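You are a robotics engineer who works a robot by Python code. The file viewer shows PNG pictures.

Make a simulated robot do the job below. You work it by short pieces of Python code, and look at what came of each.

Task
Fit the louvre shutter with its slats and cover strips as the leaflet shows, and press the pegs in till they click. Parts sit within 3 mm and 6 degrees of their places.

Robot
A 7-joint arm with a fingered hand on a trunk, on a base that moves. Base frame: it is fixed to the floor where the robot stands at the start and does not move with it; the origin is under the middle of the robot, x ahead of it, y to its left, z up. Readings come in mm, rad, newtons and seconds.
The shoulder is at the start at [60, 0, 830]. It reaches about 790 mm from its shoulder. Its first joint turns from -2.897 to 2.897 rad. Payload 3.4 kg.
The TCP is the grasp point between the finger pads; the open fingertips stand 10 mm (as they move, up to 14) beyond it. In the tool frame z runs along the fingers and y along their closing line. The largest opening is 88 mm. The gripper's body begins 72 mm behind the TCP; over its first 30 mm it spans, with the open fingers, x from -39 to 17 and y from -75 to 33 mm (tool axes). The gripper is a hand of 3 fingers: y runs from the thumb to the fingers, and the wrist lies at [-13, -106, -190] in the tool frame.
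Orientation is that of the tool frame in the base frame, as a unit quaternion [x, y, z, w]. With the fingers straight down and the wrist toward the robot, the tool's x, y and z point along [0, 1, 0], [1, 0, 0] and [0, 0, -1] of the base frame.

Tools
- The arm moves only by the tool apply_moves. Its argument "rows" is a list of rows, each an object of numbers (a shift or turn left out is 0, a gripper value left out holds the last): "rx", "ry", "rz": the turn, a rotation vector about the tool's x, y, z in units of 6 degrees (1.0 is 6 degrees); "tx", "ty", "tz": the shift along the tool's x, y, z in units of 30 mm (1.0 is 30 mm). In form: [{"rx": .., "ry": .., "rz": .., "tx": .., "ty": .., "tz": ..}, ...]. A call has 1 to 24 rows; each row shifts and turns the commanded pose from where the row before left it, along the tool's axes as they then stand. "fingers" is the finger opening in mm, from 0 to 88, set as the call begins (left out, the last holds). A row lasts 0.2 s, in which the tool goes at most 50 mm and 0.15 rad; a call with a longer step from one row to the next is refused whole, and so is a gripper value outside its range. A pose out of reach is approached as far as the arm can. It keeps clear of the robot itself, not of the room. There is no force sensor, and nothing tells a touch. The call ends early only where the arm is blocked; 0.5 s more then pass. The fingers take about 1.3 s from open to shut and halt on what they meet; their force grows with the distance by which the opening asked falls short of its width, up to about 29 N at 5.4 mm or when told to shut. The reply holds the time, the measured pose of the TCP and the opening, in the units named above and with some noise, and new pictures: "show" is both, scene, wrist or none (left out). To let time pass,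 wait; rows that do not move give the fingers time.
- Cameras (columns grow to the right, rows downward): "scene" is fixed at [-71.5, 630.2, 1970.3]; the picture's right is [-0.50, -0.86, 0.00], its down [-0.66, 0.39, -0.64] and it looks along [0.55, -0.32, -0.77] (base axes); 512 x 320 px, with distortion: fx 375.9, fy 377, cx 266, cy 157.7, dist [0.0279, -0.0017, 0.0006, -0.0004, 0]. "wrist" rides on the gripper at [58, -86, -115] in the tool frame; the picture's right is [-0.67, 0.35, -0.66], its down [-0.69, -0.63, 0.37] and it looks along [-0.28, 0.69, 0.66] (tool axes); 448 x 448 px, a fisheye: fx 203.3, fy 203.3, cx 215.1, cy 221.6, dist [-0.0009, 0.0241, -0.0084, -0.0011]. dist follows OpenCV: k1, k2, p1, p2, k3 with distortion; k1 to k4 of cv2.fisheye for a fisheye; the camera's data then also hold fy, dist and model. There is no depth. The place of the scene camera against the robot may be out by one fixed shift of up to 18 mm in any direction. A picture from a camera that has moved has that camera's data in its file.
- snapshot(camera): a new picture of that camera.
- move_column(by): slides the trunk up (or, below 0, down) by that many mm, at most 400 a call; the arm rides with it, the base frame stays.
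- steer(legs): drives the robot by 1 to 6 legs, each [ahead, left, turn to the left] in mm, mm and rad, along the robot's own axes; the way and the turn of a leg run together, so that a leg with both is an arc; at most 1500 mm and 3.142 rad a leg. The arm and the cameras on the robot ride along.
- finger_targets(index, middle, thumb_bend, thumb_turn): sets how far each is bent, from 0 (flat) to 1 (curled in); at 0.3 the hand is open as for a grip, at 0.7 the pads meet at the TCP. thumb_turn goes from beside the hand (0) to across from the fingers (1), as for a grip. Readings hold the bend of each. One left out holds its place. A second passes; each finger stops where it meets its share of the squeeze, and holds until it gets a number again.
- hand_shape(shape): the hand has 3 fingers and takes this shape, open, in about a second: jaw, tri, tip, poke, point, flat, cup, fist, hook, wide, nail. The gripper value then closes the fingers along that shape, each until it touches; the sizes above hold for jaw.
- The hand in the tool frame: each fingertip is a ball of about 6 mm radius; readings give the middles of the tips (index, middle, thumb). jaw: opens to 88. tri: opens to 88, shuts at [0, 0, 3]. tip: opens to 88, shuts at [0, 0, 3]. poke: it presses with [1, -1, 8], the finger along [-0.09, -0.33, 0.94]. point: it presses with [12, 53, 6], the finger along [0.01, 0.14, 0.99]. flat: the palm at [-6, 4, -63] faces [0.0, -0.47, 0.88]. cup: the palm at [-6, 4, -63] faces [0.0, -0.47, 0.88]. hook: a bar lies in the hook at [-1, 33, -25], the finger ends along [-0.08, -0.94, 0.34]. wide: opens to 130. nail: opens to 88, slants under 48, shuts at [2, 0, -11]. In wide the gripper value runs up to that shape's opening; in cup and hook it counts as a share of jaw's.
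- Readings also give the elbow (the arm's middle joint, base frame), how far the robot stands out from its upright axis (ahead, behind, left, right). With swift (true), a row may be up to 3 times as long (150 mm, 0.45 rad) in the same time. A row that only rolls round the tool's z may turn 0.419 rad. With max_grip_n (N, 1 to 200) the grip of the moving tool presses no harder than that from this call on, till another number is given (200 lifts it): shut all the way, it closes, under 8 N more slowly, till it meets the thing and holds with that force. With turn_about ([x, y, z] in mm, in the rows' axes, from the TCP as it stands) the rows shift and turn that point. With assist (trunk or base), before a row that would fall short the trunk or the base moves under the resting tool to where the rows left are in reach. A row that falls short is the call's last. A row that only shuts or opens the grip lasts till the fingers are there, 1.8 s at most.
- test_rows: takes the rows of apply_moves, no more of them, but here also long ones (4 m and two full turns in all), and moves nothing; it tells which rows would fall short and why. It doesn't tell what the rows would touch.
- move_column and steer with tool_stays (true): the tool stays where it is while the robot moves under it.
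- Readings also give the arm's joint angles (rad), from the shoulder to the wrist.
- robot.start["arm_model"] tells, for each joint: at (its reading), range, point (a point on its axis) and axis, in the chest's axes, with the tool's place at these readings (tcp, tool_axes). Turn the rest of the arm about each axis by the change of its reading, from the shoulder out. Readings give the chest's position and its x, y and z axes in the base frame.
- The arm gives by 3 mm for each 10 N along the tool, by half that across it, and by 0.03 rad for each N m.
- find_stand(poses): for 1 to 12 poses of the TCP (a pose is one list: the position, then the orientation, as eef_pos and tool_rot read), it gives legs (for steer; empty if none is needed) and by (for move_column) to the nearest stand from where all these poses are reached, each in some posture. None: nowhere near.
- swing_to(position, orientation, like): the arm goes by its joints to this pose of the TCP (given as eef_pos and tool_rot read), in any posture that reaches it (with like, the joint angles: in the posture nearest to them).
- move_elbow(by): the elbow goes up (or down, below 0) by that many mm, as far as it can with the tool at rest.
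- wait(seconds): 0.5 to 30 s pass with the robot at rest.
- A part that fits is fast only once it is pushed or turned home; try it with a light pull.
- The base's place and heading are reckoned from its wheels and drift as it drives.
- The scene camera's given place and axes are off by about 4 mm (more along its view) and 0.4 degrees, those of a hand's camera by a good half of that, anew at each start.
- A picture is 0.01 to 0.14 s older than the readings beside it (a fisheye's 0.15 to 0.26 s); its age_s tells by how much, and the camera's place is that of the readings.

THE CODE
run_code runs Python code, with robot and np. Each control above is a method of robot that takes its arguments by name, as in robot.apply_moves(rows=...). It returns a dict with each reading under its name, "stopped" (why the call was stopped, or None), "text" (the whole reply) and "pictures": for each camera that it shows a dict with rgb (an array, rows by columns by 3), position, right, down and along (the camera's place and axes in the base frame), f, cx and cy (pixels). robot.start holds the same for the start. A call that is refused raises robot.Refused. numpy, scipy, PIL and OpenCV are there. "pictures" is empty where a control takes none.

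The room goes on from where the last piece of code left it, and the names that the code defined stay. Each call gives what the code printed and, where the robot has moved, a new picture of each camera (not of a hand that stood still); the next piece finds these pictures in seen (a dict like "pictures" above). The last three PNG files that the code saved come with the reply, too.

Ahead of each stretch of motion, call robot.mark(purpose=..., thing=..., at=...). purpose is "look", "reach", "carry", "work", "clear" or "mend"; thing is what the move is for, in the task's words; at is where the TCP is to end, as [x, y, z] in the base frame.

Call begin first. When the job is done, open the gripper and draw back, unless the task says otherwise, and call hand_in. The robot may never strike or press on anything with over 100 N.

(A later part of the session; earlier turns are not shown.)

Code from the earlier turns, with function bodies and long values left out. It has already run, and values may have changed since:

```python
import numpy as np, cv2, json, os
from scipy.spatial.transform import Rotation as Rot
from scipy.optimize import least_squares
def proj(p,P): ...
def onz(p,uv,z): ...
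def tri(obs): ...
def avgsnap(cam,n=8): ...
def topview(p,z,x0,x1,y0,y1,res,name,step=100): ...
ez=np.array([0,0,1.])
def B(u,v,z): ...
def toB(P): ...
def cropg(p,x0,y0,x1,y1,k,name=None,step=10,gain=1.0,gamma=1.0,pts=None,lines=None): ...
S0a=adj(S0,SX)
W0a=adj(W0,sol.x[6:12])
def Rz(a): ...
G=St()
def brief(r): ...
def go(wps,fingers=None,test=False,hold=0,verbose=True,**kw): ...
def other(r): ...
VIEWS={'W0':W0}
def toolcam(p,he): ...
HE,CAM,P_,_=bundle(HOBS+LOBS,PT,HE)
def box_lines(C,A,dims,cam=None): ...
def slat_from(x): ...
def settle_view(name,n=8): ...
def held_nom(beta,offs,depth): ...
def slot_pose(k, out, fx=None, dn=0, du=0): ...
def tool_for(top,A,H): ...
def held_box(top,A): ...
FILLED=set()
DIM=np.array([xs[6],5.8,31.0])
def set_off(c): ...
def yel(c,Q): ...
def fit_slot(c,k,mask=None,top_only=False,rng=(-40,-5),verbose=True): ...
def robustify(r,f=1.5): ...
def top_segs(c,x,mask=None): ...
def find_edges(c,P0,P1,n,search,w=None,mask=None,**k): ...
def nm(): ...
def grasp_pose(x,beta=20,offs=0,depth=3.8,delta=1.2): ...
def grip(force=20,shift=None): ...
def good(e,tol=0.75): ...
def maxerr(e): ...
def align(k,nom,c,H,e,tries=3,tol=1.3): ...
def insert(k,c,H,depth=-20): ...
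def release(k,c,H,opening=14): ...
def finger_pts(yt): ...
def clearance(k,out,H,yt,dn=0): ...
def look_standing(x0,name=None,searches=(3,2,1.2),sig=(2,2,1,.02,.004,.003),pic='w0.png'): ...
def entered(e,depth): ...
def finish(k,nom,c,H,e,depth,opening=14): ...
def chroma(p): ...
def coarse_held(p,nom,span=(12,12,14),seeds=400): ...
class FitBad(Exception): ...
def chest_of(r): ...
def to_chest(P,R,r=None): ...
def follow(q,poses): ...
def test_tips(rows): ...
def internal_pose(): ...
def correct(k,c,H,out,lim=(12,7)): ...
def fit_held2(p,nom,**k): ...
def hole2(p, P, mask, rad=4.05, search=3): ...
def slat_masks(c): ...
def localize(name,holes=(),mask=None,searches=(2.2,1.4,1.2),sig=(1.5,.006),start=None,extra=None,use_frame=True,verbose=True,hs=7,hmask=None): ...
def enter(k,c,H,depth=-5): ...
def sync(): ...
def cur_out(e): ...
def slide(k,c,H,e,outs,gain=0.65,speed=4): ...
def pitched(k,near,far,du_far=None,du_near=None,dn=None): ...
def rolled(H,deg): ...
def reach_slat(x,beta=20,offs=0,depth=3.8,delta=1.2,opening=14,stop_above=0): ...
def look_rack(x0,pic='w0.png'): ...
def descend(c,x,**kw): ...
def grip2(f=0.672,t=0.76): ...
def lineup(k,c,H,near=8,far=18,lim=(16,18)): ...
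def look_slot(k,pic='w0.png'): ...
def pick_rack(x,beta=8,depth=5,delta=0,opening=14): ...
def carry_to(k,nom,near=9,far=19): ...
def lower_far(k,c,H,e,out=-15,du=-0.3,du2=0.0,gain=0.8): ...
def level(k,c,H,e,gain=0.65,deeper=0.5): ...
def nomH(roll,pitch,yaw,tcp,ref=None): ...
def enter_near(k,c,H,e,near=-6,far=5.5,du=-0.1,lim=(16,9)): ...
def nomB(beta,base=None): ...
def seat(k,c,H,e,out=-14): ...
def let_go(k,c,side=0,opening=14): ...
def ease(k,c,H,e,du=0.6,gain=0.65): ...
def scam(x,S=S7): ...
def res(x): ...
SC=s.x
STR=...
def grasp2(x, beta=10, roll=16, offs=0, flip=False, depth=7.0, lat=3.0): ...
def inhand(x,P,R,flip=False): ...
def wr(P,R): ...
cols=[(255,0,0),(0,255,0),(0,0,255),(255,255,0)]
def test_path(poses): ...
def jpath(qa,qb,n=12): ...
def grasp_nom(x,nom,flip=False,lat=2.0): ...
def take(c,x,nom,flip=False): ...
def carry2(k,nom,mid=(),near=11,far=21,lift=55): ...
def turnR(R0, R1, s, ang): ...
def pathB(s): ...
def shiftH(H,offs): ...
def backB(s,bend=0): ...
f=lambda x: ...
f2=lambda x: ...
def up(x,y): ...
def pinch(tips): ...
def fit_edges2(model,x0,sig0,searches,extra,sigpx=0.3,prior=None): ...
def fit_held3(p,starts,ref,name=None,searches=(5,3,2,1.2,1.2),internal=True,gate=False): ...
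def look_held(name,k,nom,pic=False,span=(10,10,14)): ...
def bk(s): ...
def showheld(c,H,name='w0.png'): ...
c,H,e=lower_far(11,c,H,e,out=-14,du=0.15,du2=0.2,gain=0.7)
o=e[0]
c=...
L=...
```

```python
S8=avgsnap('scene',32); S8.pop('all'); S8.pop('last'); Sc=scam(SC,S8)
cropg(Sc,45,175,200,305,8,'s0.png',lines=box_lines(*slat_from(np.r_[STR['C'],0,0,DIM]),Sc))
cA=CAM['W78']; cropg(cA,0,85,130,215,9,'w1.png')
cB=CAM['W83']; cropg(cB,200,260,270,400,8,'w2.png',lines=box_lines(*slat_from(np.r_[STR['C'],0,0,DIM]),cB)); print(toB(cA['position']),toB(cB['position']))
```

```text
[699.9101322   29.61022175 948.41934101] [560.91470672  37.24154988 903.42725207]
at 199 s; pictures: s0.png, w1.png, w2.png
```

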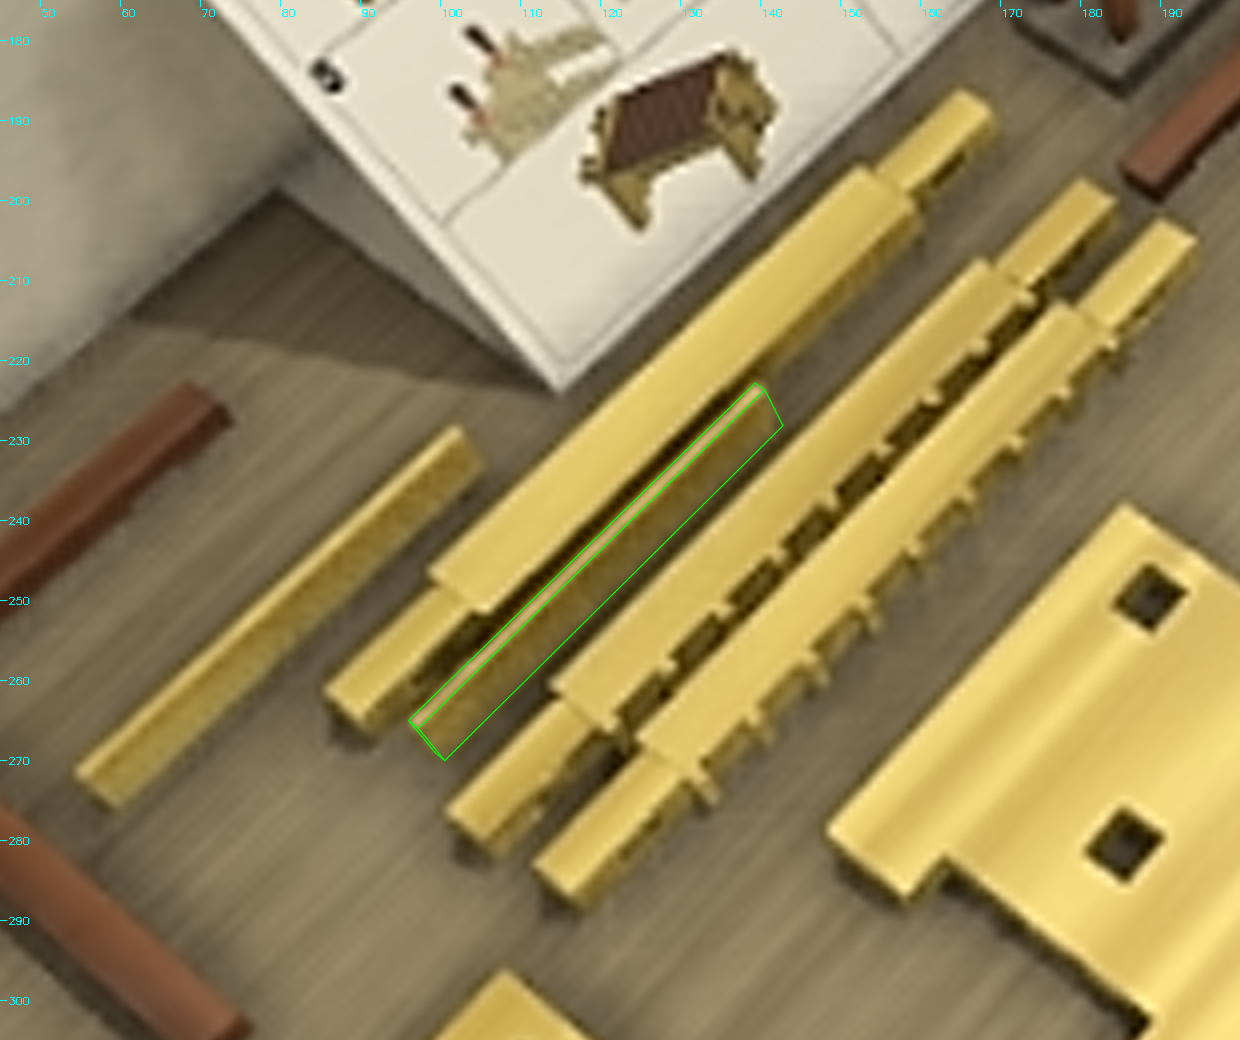

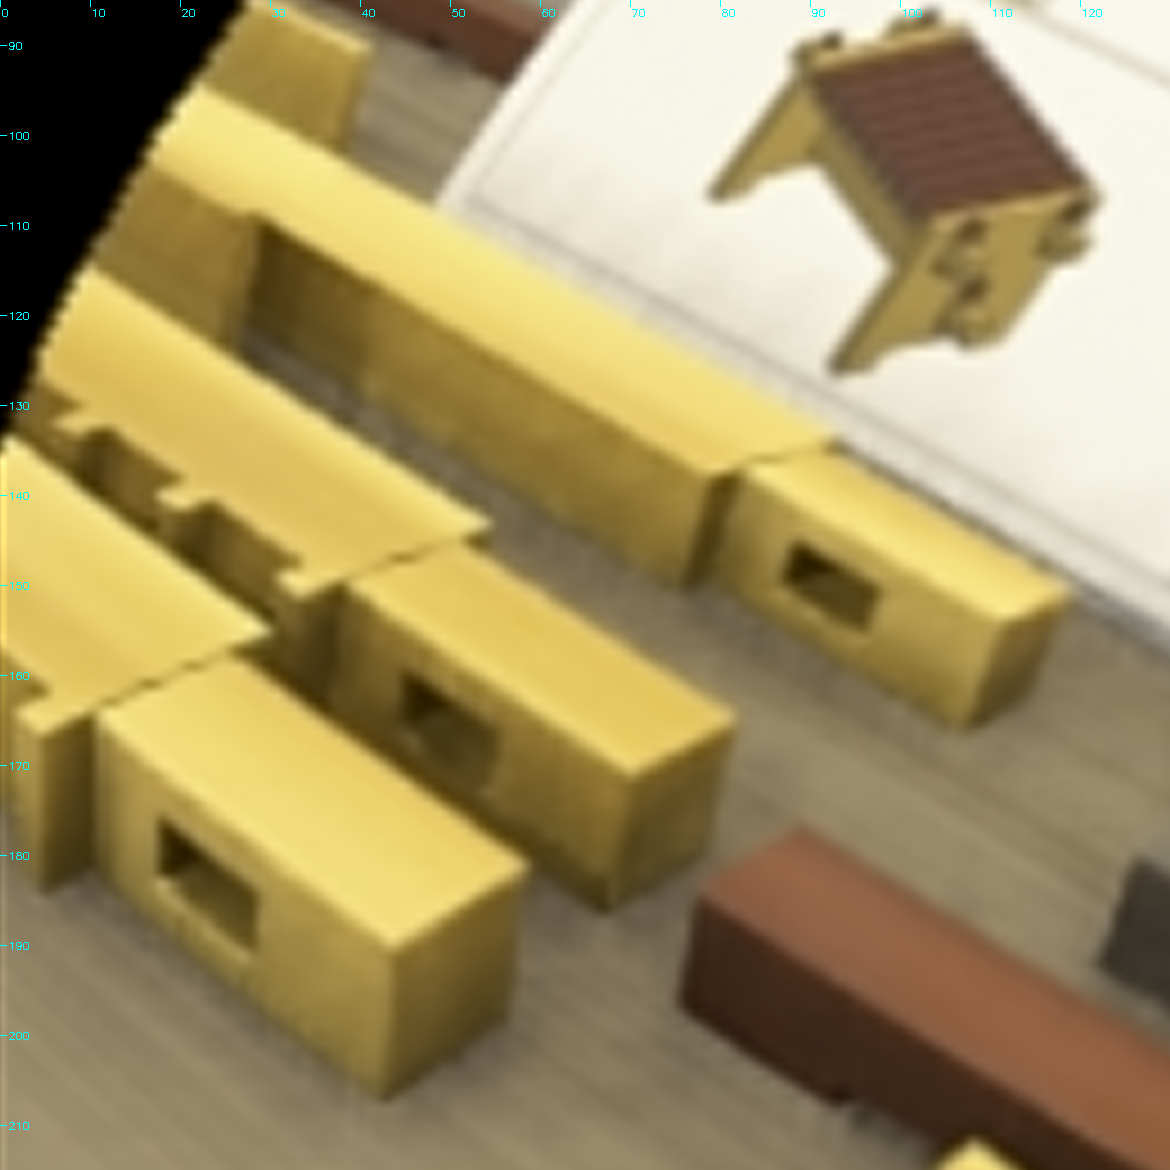

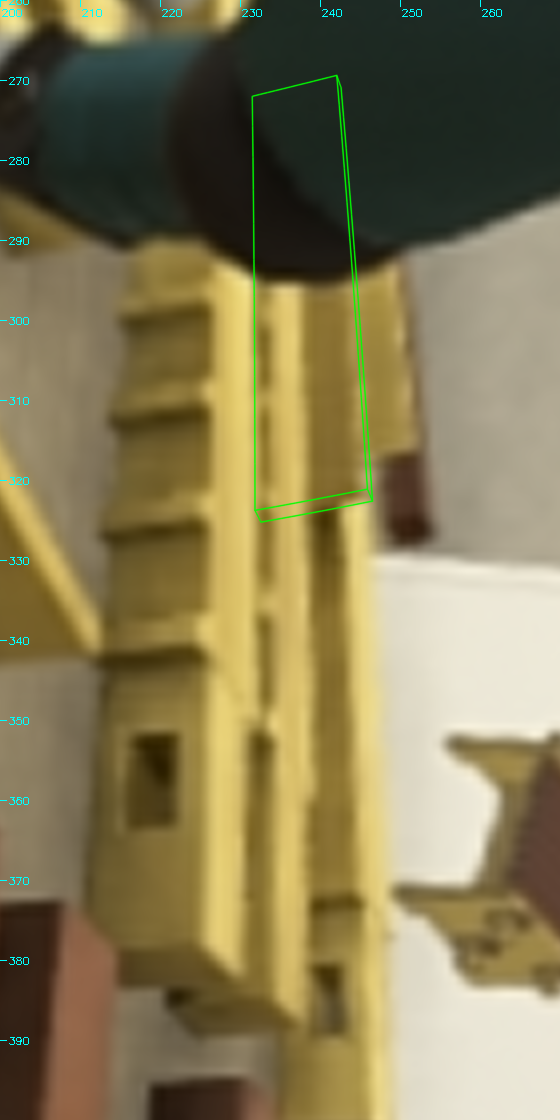

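```python
sp=lambda x,y:np.array([45+x/8,175+y/8]); wp_=lambda x,y:np.array([x/9,85+y/9])
prs={'far rail body top near R':((917,207),(708,474)),'far rail body top far R':((861,166),(843,440)),'far tenon top near':((996,114),(1003,617)),'far tenon top far':((962,88),(1072,592)),
'mid rail body top far R':((982,258),(492,524)),'mid tenon top near':((1115,203),(632,773)),'mid tenon top far':((1081,177),(739,717)),'near tenon top near':((1197,243),(393,947)),'near tenon top far':((1163,217),(529,868)),'D top R':((460,426),(371,48)),'C top R':((760,386),(258,215))}
for k,(a,b) in prs.items():
    P,er=tri([(Sc,sp(*a)),(cA,wp_(*b))]); print(k,toB(P).round(1),er)
print('bottom',toB(onz(cA,wp_(690,588),801.5)[0]).round(1))
for k,a in {'far body top near L':(484,613),'far body top far L':(429,573),'far tenon near L':(359,716),'far tenon far L':(325,690),'mid body far L':(552,683)}.items(): print(k,toB(onz(Sc,sp(*a),828)[0]).round(1))
```

```text
far rail body top near R [931.4 202.2 823.3] [array([-0.08, -0.28]), array([-0.64,  0.34])]
far rail body top far R [967.3 201.2 823.3] [array([-0.02, -0.12]), array([-0.25,  0.12])]
far tenon top near [937.8 145.2 823.9] [array([-0.05, -0.36]), array([-0.9 ,  0.39])]
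far tenon top far [959.9 144.4 823.6] [array([-0.  , -0.04]), array([-0.09,  0.04])]
mid rail body top far R [887.5 205.8 824.1] [array([-0.04, -0.1 ]), array([-0.25,  0.16])]
mid tenon top near [860.2 150.  822.4] [array([-0.08, -0.19]), array([-0.56,  0.38])]
mid tenon top far [880.9 149.3 823.7] [array([-0.01, -0.02]), array([-0.06,  0.04])]
near tenon top near [815.8 144.9 822.1] [array([-0.09, -0.14]), array([-0.48,  0.42])]
near tenon top far [836.4 143.9 823.2] [array([-0.02, -0.04]), array([-0.13,  0.1 ])]
D top R [1002.8  393.1  834.5] [array([-0.05, -0.15]), array([-0.24,  0.13])]
C top R [914.8 308.4 832.6] [array([-0.04, -0.1 ]), array([-0.2 ,  0.12])]
bottom [937.1 203.1 801.5]
far body top near L [931.3 442.8 828. ]
far body top far L [963.5 443.8 828. ]
far tenon near L [937.  499.4 828. ]
far tenon far L [956.9 499.9 828. ]
mid body far L [885.4 447.4 828. ]
at 199 s; pictures: none, as the robot has not moved
```

```python
topview(Sc,30,-300,900,-900,900,1.45,'s0.png')
topview(S0a,30,-300,900,-900,900,1.45,'s1.png')
topview(W0a,30,-300,900,-900,1200,1.7,'s2.png')
```

```text
at 199 s; pictures: s0.png, s1.png, s2.png
```

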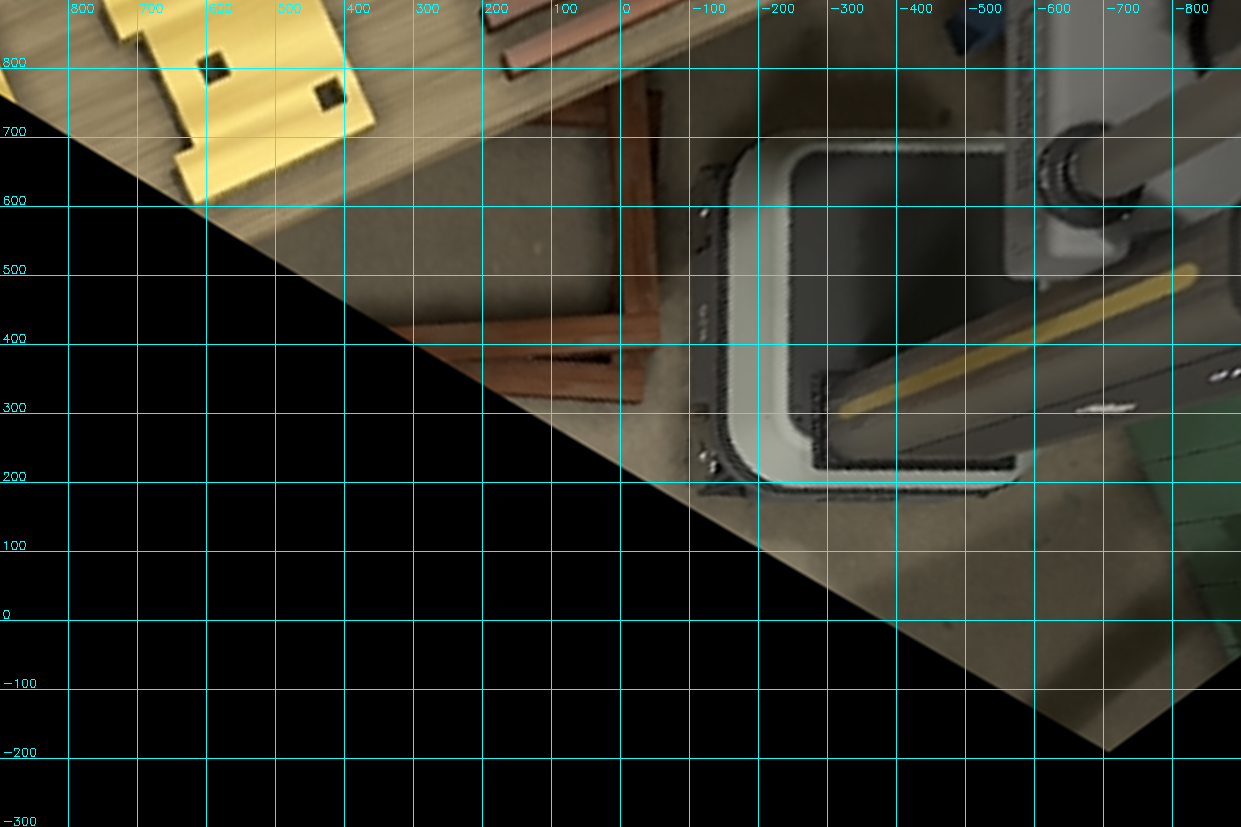

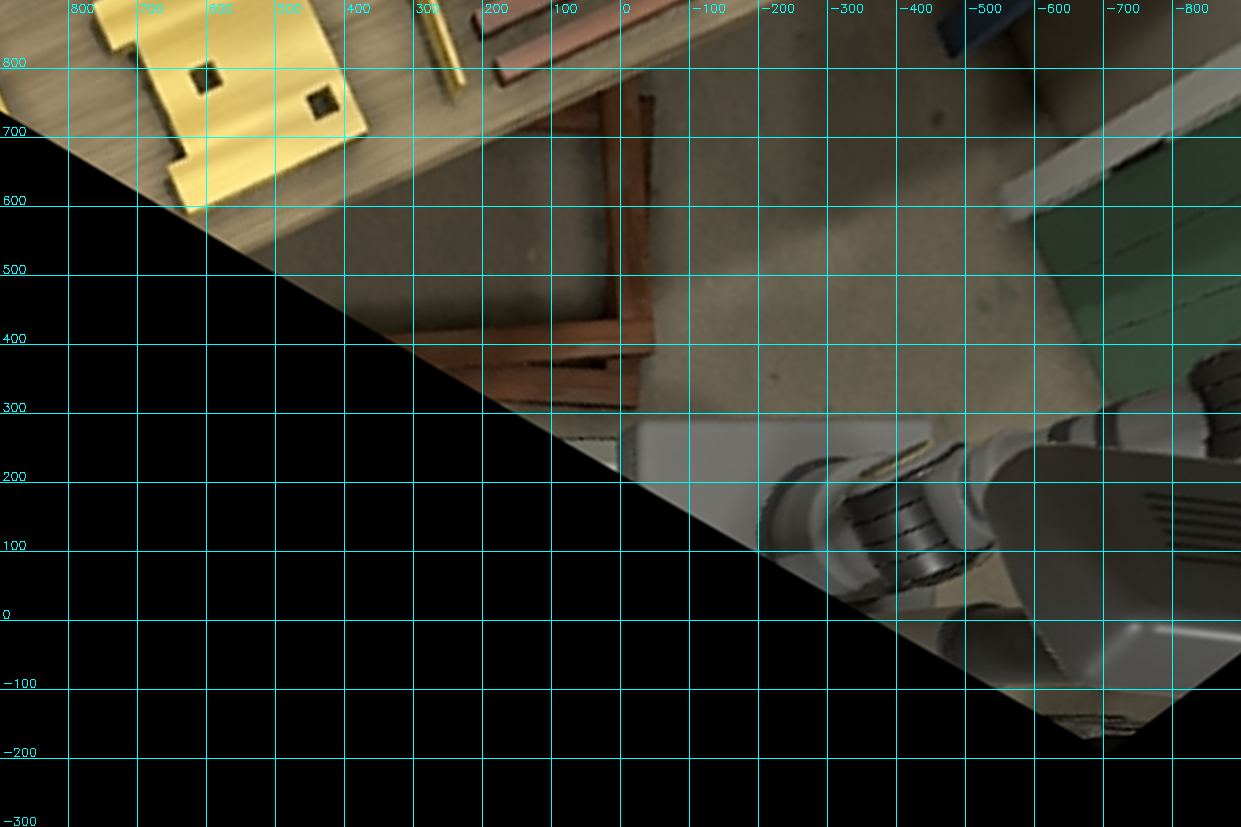

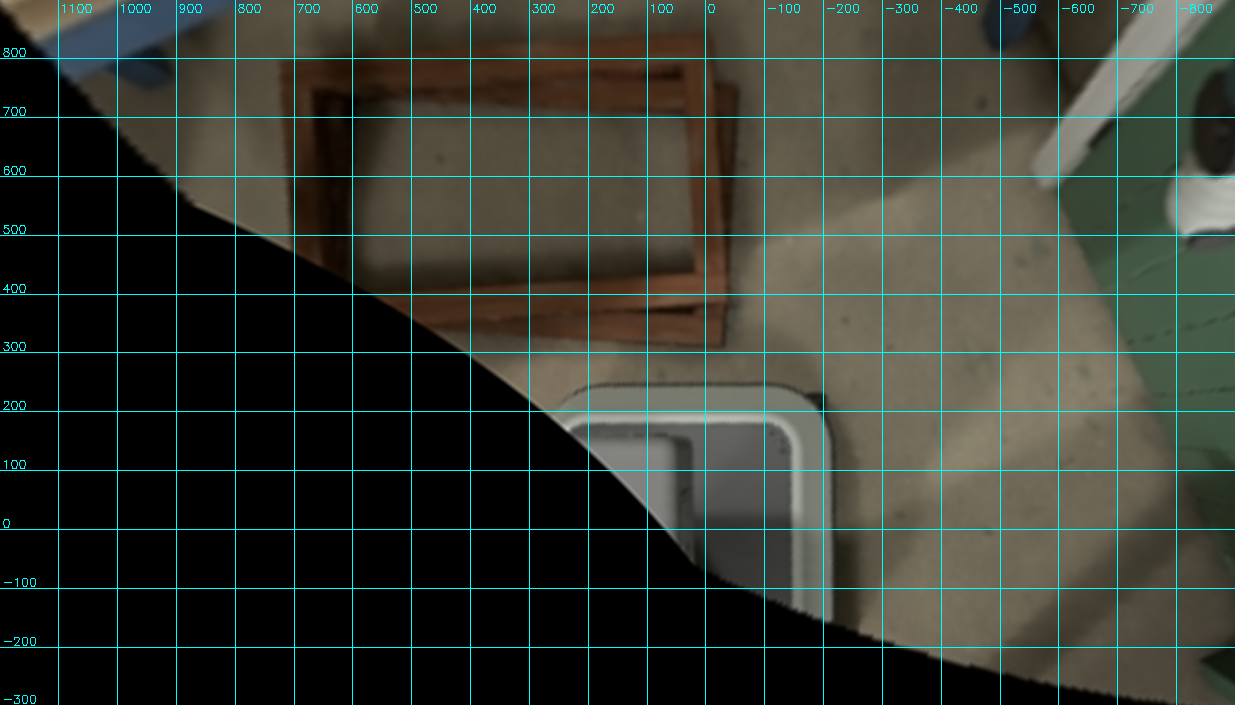

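```python
base2=nomH(19,1.0,-5.0,[-0.5,4.6,-6.8])
for b in (16,20,24,28):
    h=nomB(b,base2); P,R=tool_for(*pitched(10,11,21,du_near=2.5),h); w1=wr(P,R); P,R=tool_for(*slot_pose(10,-14),h); w2=wr(P,R)
    print(b,w1.round(0),w2.round(0),[round(max(np.linalg.norm(w-np.array([x+60,y,z])) for w in(w1,w2))) for x,y,z in ((55,-50,980),(55,-50,1040),(110,-310,980),(150,-310,980))])
    for k in 'CD':
        P,R=grasp_nom(STR[k],h); w=wr(P,R); print('   ',k,w.round(0),[round(np.linalg.norm(w-np.array([x+60,y,980]))) for x,y in ((55,250),(55,300),(55,350),(65,400),(65,450))])
ct=toolcam(VIEWS['W73'],HE); L=[]
for b,col in zip((20,24,28),cols): L+=[(l,col) for l in box_lines(*held_box(*nomB(b,base2)),ct)]
cropg(ct,80,150,340,360,4.5,'w1.png',lines=L);
```

```text
16 [ 683.  -85. 1066.] [ 683.  -69. 1045.] [576, 570, 570, 535]
    C [555. 608. 958.] [567, 537, 510, 478, 458]
    D [600. 723. 958.] [678, 644, 613, 575, 549]
20 [ 674.  -86. 1061.] [ 673.  -70. 1040.] [566, 560, 561, 525]
    C [558. 600. 953.] [565, 536, 510, 478, 459]
    D [604. 715. 953.] [675, 642, 611, 574, 548]
24 [ 665.  -86. 1056.] [ 664.  -71. 1035.] [556, 551, 552, 516]
    C [562. 592. 947.] [564, 535, 509, 478, 461]
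    D [607. 707. 947.] [673, 640, 609, 573, 548]
28 [ 656.  -85. 1050.] [ 655.  -71. 1030.] [546, 542, 543, 507]
    C [565. 584. 940.] [562, 534, 509, 479, 462]
    D [611. 700. 940.] [671, 638, 608, 572, 548]
at 199 s; pictures: w1.png
```

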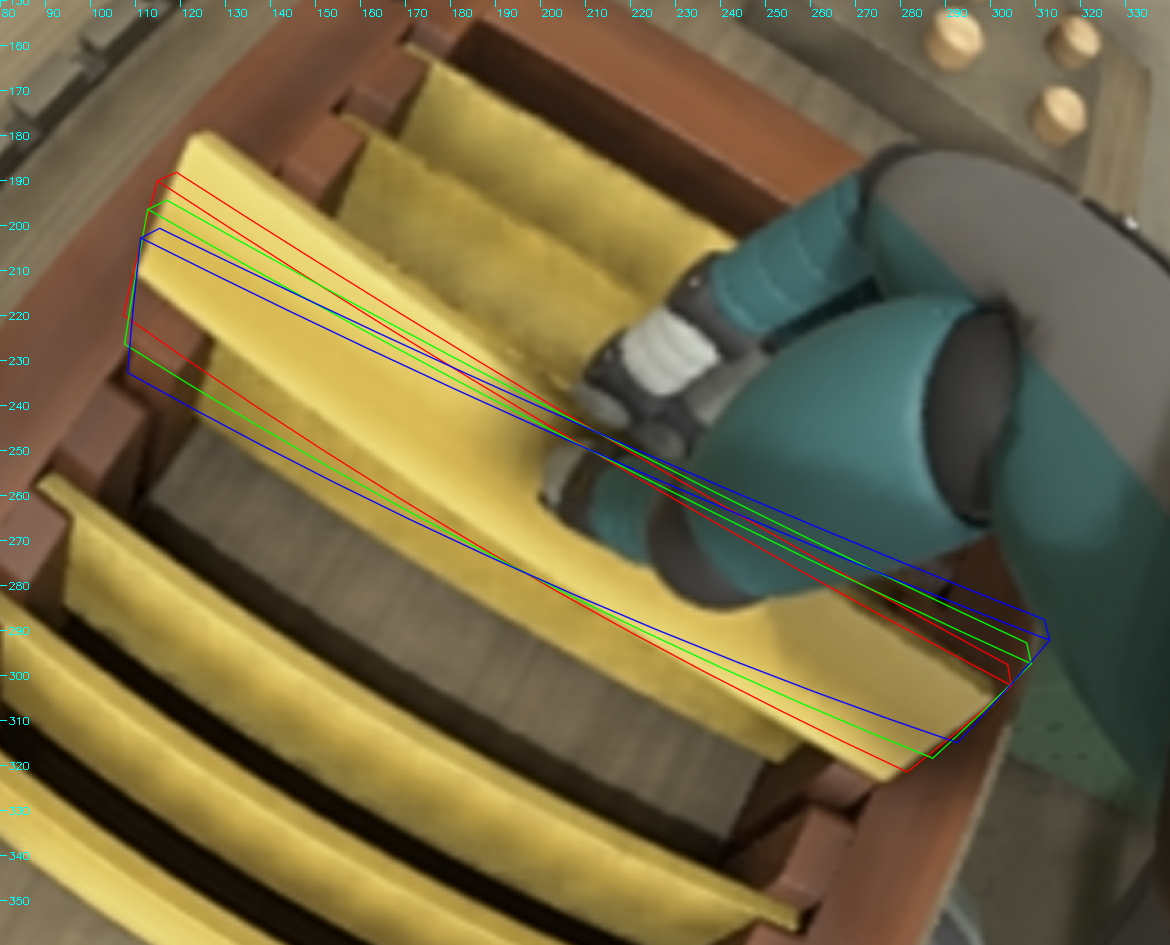

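```python
HND=nomB(26,base2); HGD=rolled(HND,3); refD=held_nom(26,0,5)
PD,RD=grasp_nom(STR['D'],HGD); print(toB(PD),wr(PD,RD))
r=robot.find_stand(poses=[list(PD)+list(Rot.from_matrix(RD).as_quat()),list(PD+50*ez)+list(Rot.from_matrix(RD).as_quat())]); print(r['text'])
def foot(x,y,h=0,z=20): 
    Rm=Rz(h); return [np.array([x,y,z])+Rm@np.array([a,b,0]) for a,b in ((250,220),(250,-220),(-250,-220),(-250,220),(250,220))]
L=[foot(55,445),(foot(35,-306),(255,0,0)),([[316,-32,20],[357,450,20],[350,700,20]],(0,0,255))]
cropg(CAM['W83'],0,0,260,260,4.6,'w1.png',lines=L,gamma=0.8)
cropg(CAM['W88'],100,260,320,448,5,'w2.png',lines=L,gamma=0.7)
cropg(W0a,0,0,448,448,2.7,'w3.png',lines=L,gamma=0.7);
```

```text
[1001.6045351   484.23666386  825.38288501] [603.79353396 700.85119557 934.98369241]
legs: None
by: None
at 199 s; pictures: scene, wrist, w1.png, w2.png, w3.png
```

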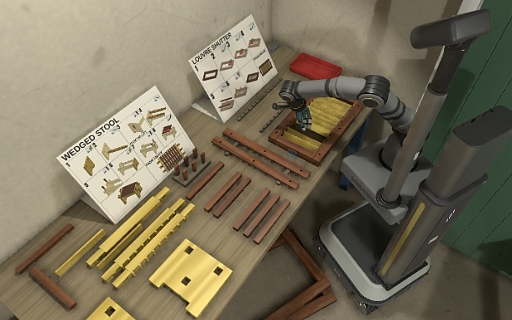

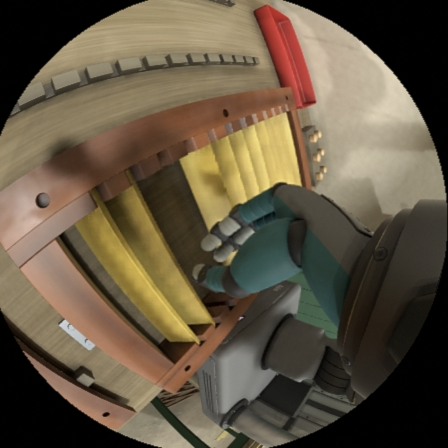

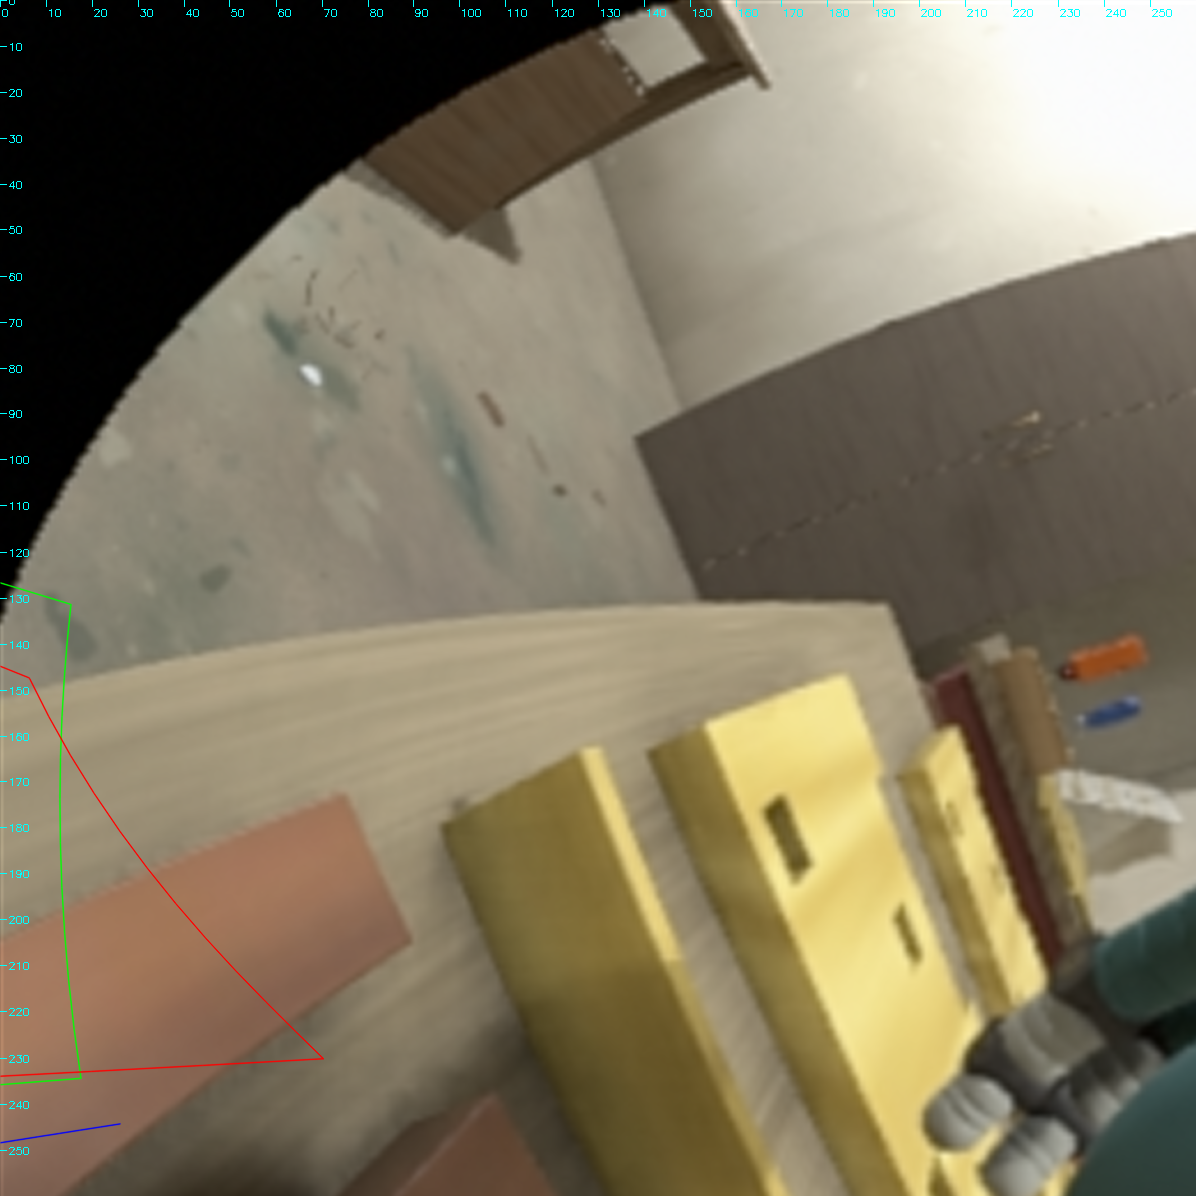

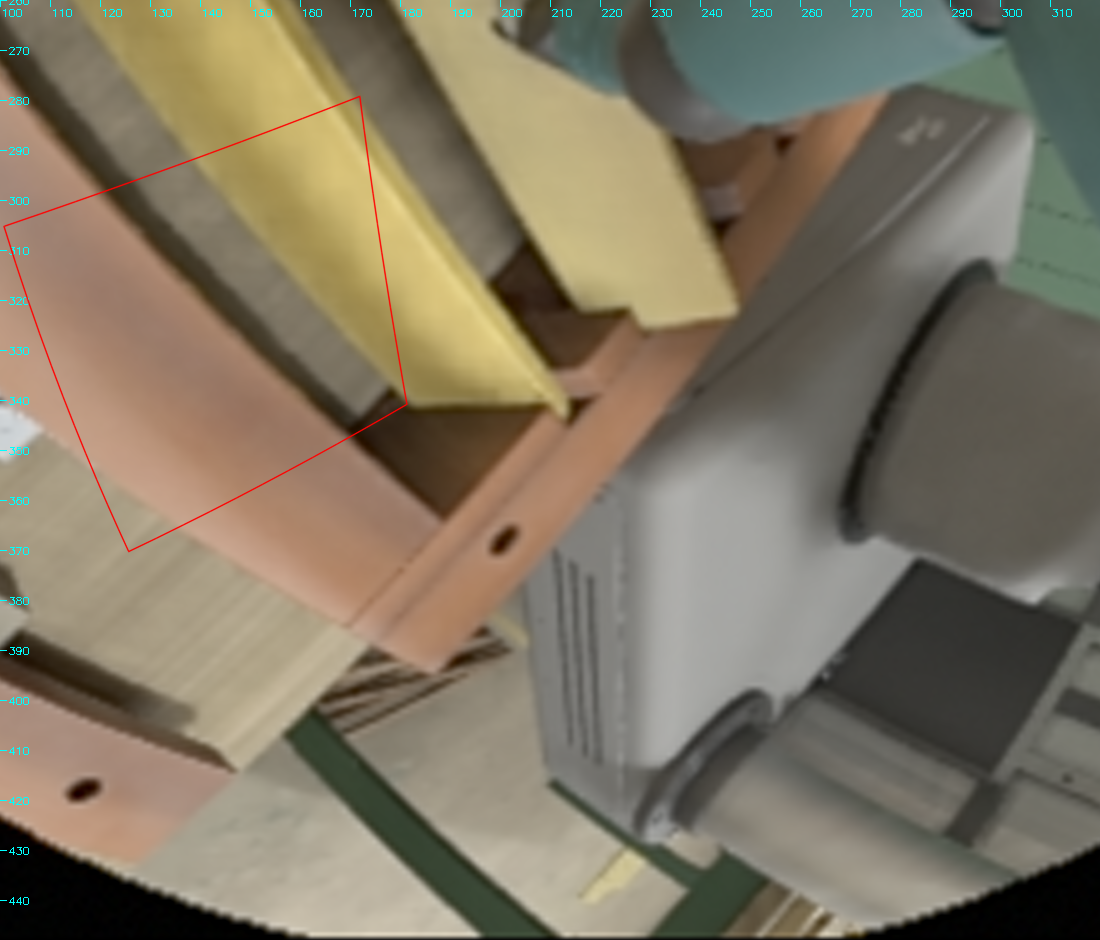

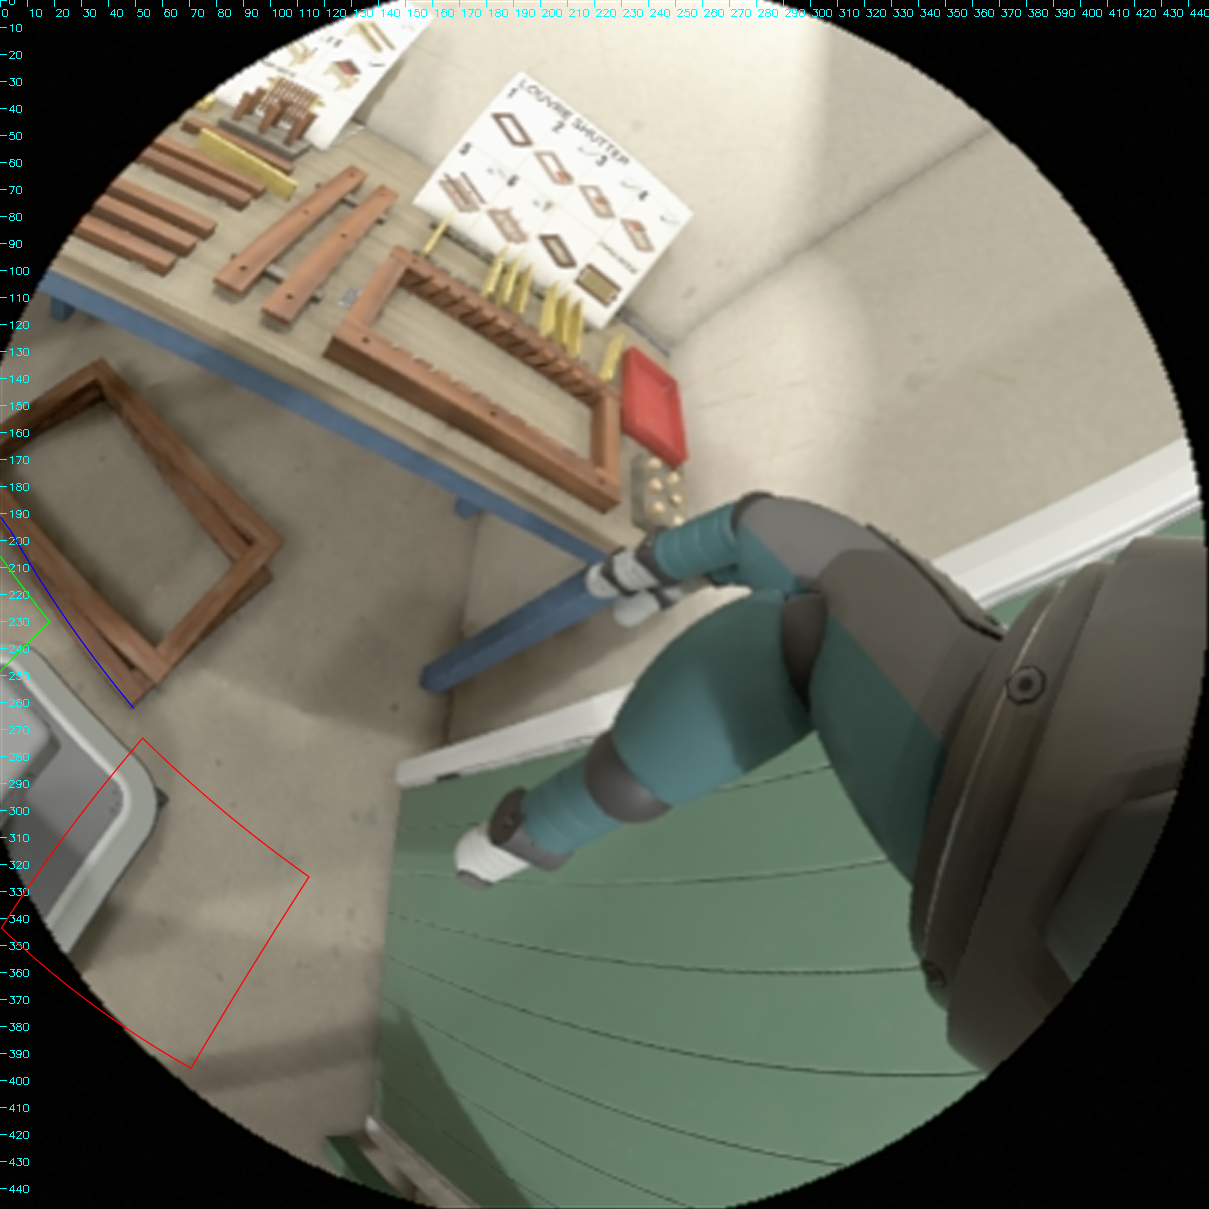

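```python
robot.mark(purpose='reach',thing='slat',at=PD.tolist())
sync(); G.off=np.zeros(3); G.offR=np.eye(3)
r=go([(G.cp+B(-12,4,45),G.cR,24)]); assert not G.bad
pose=np.array(r['robot x, y, heading']); print(pose)
def leg(frm,to):
    d=Rz(-frm[2])@np.array([to[0]-frm[0],to[1]-frm[1],0]); return [float(d[0]),float(d[1]),0.0]
l1=leg(pose,(33,-303)); l2=leg((33,-303,pose[2]),(54,445)); print(l1,l2)
r=other(robot.steer(legs=[l1,l2]))
```

```text
t=200.4 pos=[760.1 -68.5 903. ] B=[ 664.2 -375.8  903. ] w=13.0 q=[-1.265, 0.518, -0.642, 1.541, -0.021, 1.531, 1.506] elbow=[540.9, -168.0, 1189.9] stop=None err [-0.4 -0.3 -0.3] [-0.004 -0.     0.004]
[ 413.1   -306.5     -0.005]
[-380.1127486869819, 1.5994641688312472, 0.0] [17.25975308386073, 748.0956495819797, 0.0]
t: 206.3
eef_pos: [382.3, 681.7, 902.8]
tool_rot: [0.929, 0.281, -0.221, -0.094]
width: 13.0
shape: jaw
bend: [0.63, 0.63, 0.64, 1.0]
fingertips: [[4.4, 11.9, 3.9], [-9.2, 13.0, 4.3], [-0.4, -13.3, 2.8]]
joint angles: [-1.264, 0.517, -0.642, 1.541, -0.023, 1.532, 1.504]
elbow: [162.5, 581.6, 1194.5]
trunk travel left (down, up): [-453.0, 137.0]
robot x, y, heading: [38.4, 438.9, 0.002]
stands out: [426.0, 254.0, 371.0, 272.0]
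chest position: [35.1, 441.9, 979.5]
chest axes: [[1.0, 0.0037, 0.0002], [-0.0037, 1.0, -0.0018], [-0.0003, 0.0018, 1.0]]
at 206 s; pictures: scene, wrist
```

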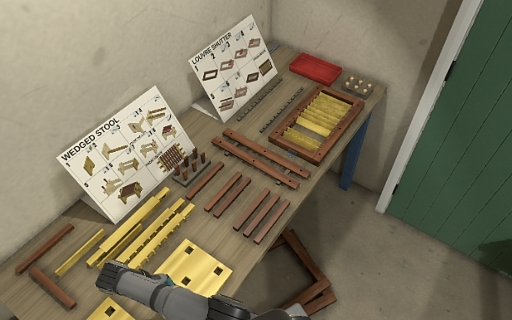

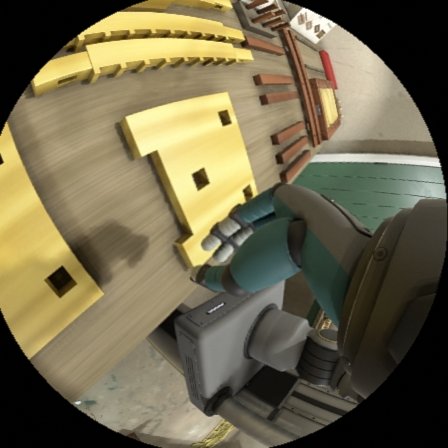

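```python
n=nm(); c=settle_view(n); print(n)
cropg(c,20,0,290,310,4.2,'w1.png',step=10)
cropg(Sc,70,200,250,320,6.8,'s0.png');
```

```text
W90
at 206 s; pictures: w1.png, s0.png
```

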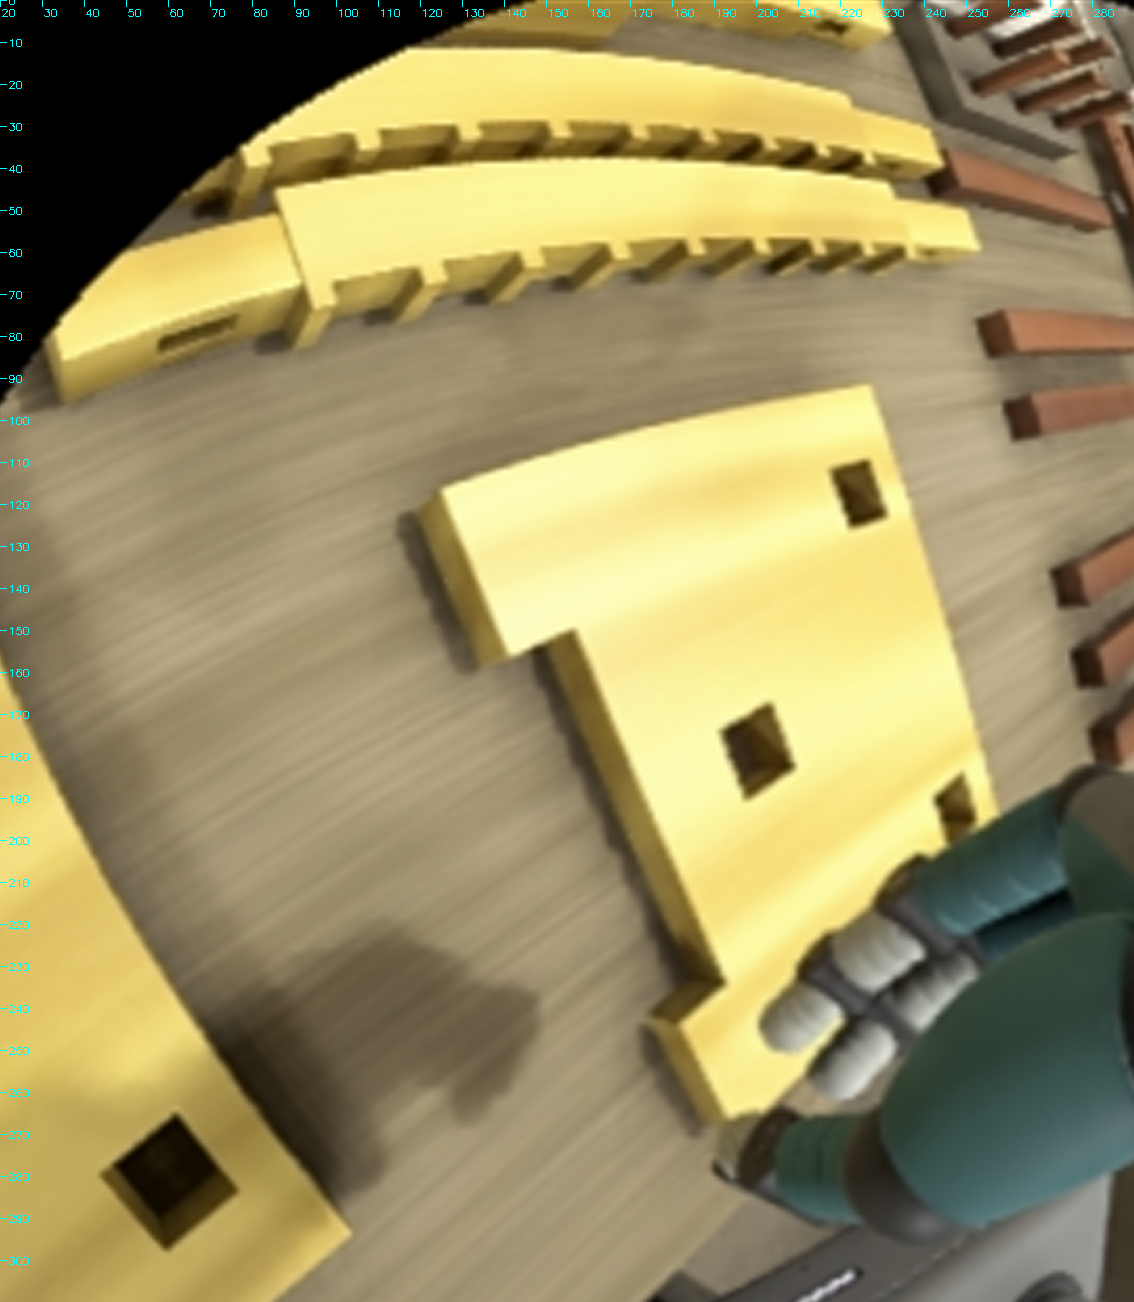

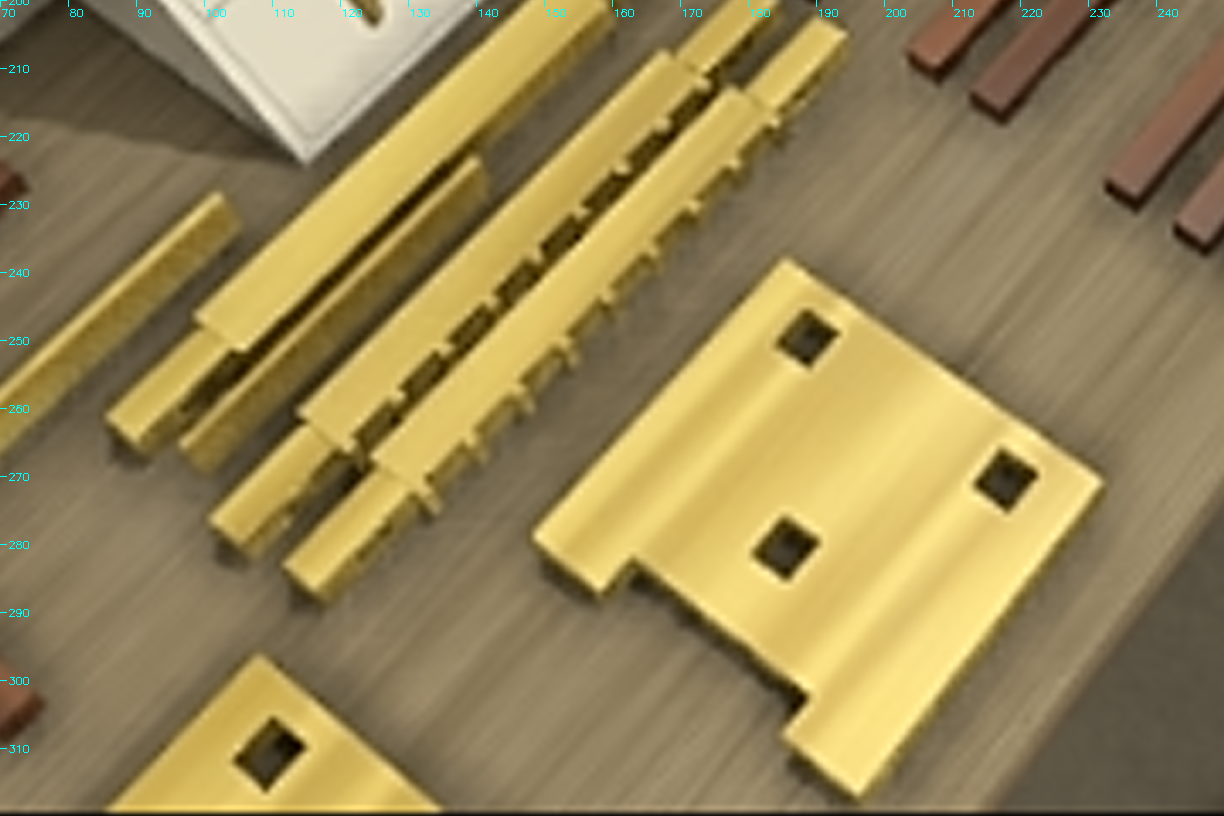

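```python
sp=lambda x,y:np.array([70+x/6.8,200+y/6.8]); wq=lambda x,y:np.array([20+x/4.2,y/4.2])
prs={'cornerFR':((787,256),(872,384)),'cornerFL':((531,538),(440,490)),'notch1':((601,595),(506,658)),'notch2':((634,558),(576,628)),'notch3':((810,695),(726,983)),'notch4':((781,735),(663,1022)),'holeF':((807,337),(858,494)),'holeM':((786,548),(757,751)),'holeN':((1006,479),(956,810))}
rl={'railFL':((369,455),(274,189)),'tenonR':((848,35),(980,248)),'tenonRf':((818,15),(967,210))}
def Tcam(c,x):
    q=dict(c); Rm=Rz(x[2]); o=c['tp']
    q['position']=o+Rm@(c['position']-o)+B(x[0],x[1],0)
    for k in('right','down','along'): q[k]=Rm@c[k]
    return q
def res(x):
    q=Tcam(c,x); r=[]
    for k,(a,b) in prs.items(): r+=list(proj(q,onz(Sc,sp(*a),x[3]))[0]-wq(*b))
    for k,(a,b) in rl.items(): r+=list(proj(q,onz(Sc,sp(*a),823.5))[0]-wq(*b))
    return np.array(r)
s=least_squares(res,[0,0,0,818],x_scale=[1,1,.002,1]); print(s.x.round(3),s.fun.round(1))
```

```text
[ -0.768  -9.052   0.003 818.385] [-0.4  0.1 -0.7 -0.1 -0.3  0.7 -1.   0.5 -1.  -0.7  3.   0.4  0.2 -0.7 -0.1 -0.4 -0.1 -0.  -0.  -1.   0.7  0.9  0.4  0.3]
at 206 s; pictures: none, as the robot has not moved
```

```python
G.TR=np.eye(3); G.Tt=np.zeros(3)
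def toW(P): return G.TR@np.asarray(P,float)+G.Tt
def toO(P): return G.TR.T@(np.asarray(P,float)-G.Tt)
def meas(r=None):
    r=r or G.last
    return toW(r['eef_pos']),G.TR@Rot.from_quat(r['tool_rot']).as_matrix()
def chest_of(r): return toW(r['chest position']),G.TR@np.array(r['chest axes']).T
def view(name,n=6):
    p=avgsnap('wrist',n); p['read']=G.last; p.pop('all'); p.pop('last'); p['position']=toW(p['position'])
    for k in('right','down','along'): p[k]=G.TR@p[k]
    VIEWS[name]=p; return p
_ip=internal_pose
def internal_pose():
    p,R=_ip(); return toW(p),G.TR@R
def shift_T(o,d,th):
    # move the reckoned world by the turn th about o and the shift d
    Rm=Rz(th); G.TR=Rm@G.TR; G.Tt=o+Rm@(G.Tt-o)+d; G.cp=o+Rm@(G.cp-o)+d; G.cR=Rm@G.cR
def mark(purpose,thing,at): robot.mark(purpose=purpose,thing=thing,at=toO(at).tolist())
def basepose():
    x,y,h=G.last['robot x, y, heading']; c0,Rc=chest_of(G.last); return np.r_[c0[:2],np.arctan2(Rc[1,0],Rc[0,0])]
shift_T(c['tp'],B(s.x[0],s.x[1],0),s.x[2]); G.cp,G.cR=internal_pose(); print(toB(G.cp),toB(meas()[0]),basepose())
c0,Rc=chest_of(G.last); sh=c0+Rc@np.array([60.5,0,0]); print('shoulder',sh,toB(sh))
for b in (22,26,30):
  for d in (3,7,11,15):
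    P,R=grasp_nom(STR['D'],rolled(nomB(b,base2),d)); print(b,d,[round(np.linalg.norm(wr(P+h*ez,R)-sh)) for h in(0,35)],end=' | ')
  print()
```

```text
[627.8674346  454.74616285 903.08120421] [628.58986171 454.39130073 902.8       ] [ 38.87711486 432.26562718   0.0067905 ]
shoulder [ 99.37613412 432.67645236 979.5121    ] [268.92670738 353.21799857 979.5121    ]
22 3 [573, 572] | 22 7 [566, 564] | 22 11 [561, 558] | 22 15 [556, 553] | 
26 3 [573, 571] | 26 7 [567, 564] | 26 11 [562, 559] | 26 15 [558, 554] | 
30 3 [573, 571] | 30 7 [568, 565] | 30 11 [564, 560] | 30 15 [560, 556] |
at 206 s; pictures: scene, wrist
```

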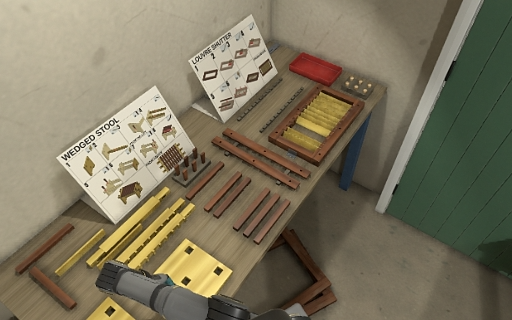

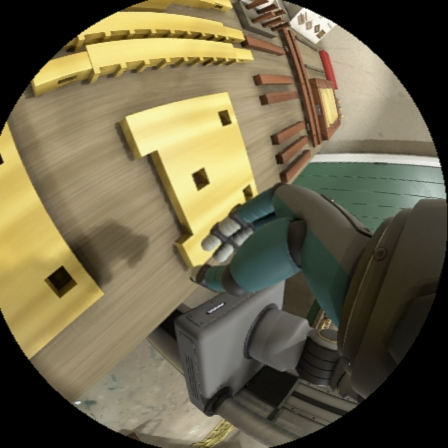

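```python
HGD=rolled(HND,9); PD,RD=grasp_nom(STR['D'],HGD)
print('low points',[toB(PD+RD@np.array(t)).round(0) for t in ([5,13,3],[-9,13,3],[0,-13,3],[0,-27,-10],[0,-34,-30],[0,-39,-50],[58,-86,-115],[17,-75,-72],[-39,-75,-72],[-39,-75,-102],[-39,33,-72],[-39,33,-102])])
G.off=np.zeros(3); G.offR=np.eye(3); p0,R0=G.cp.copy(),G.cR.copy()
wp=[(PD+B(-40,0,58),RD,45,0.14),(PD+32*ez,RD,22)]
t=go(wp,test=True); test_path([(PD+B(-40,0,58),RD),(PD+32*ez,RD),(PD,RD),(PD+B(2,0,0),RD)])
```

```text
low points [array([1013.,  490.,  831.]), array([1016.,  477.,  825.]), array([992., 486., 817.]), array([974., 480., 820.]), array([959., 471., 832.]), array([946., 463., 846.]), array([864., 486., 897.]), array([901., 469., 852.]), array([912., 419., 830.]), array([899., 405., 853.]), array([1007.,  416.,  881.]), array([994., 403., 905.])]
16 every row is in reach
fingertips at the last pose, as now bent (base frame): [[719.0, 872.0, 863.0], [727.0, 862.0, 857.0], [700.0, 859.0, 849.0]]
4 every row is in reach
fingertips at the last pose, as now bent (base frame): [[721.0, 873.0, 831.0], [728.0, 863.0, 825.0], [701.0, 860.0, 816.0]]
at 206 s; pictures: scene, wrist
```

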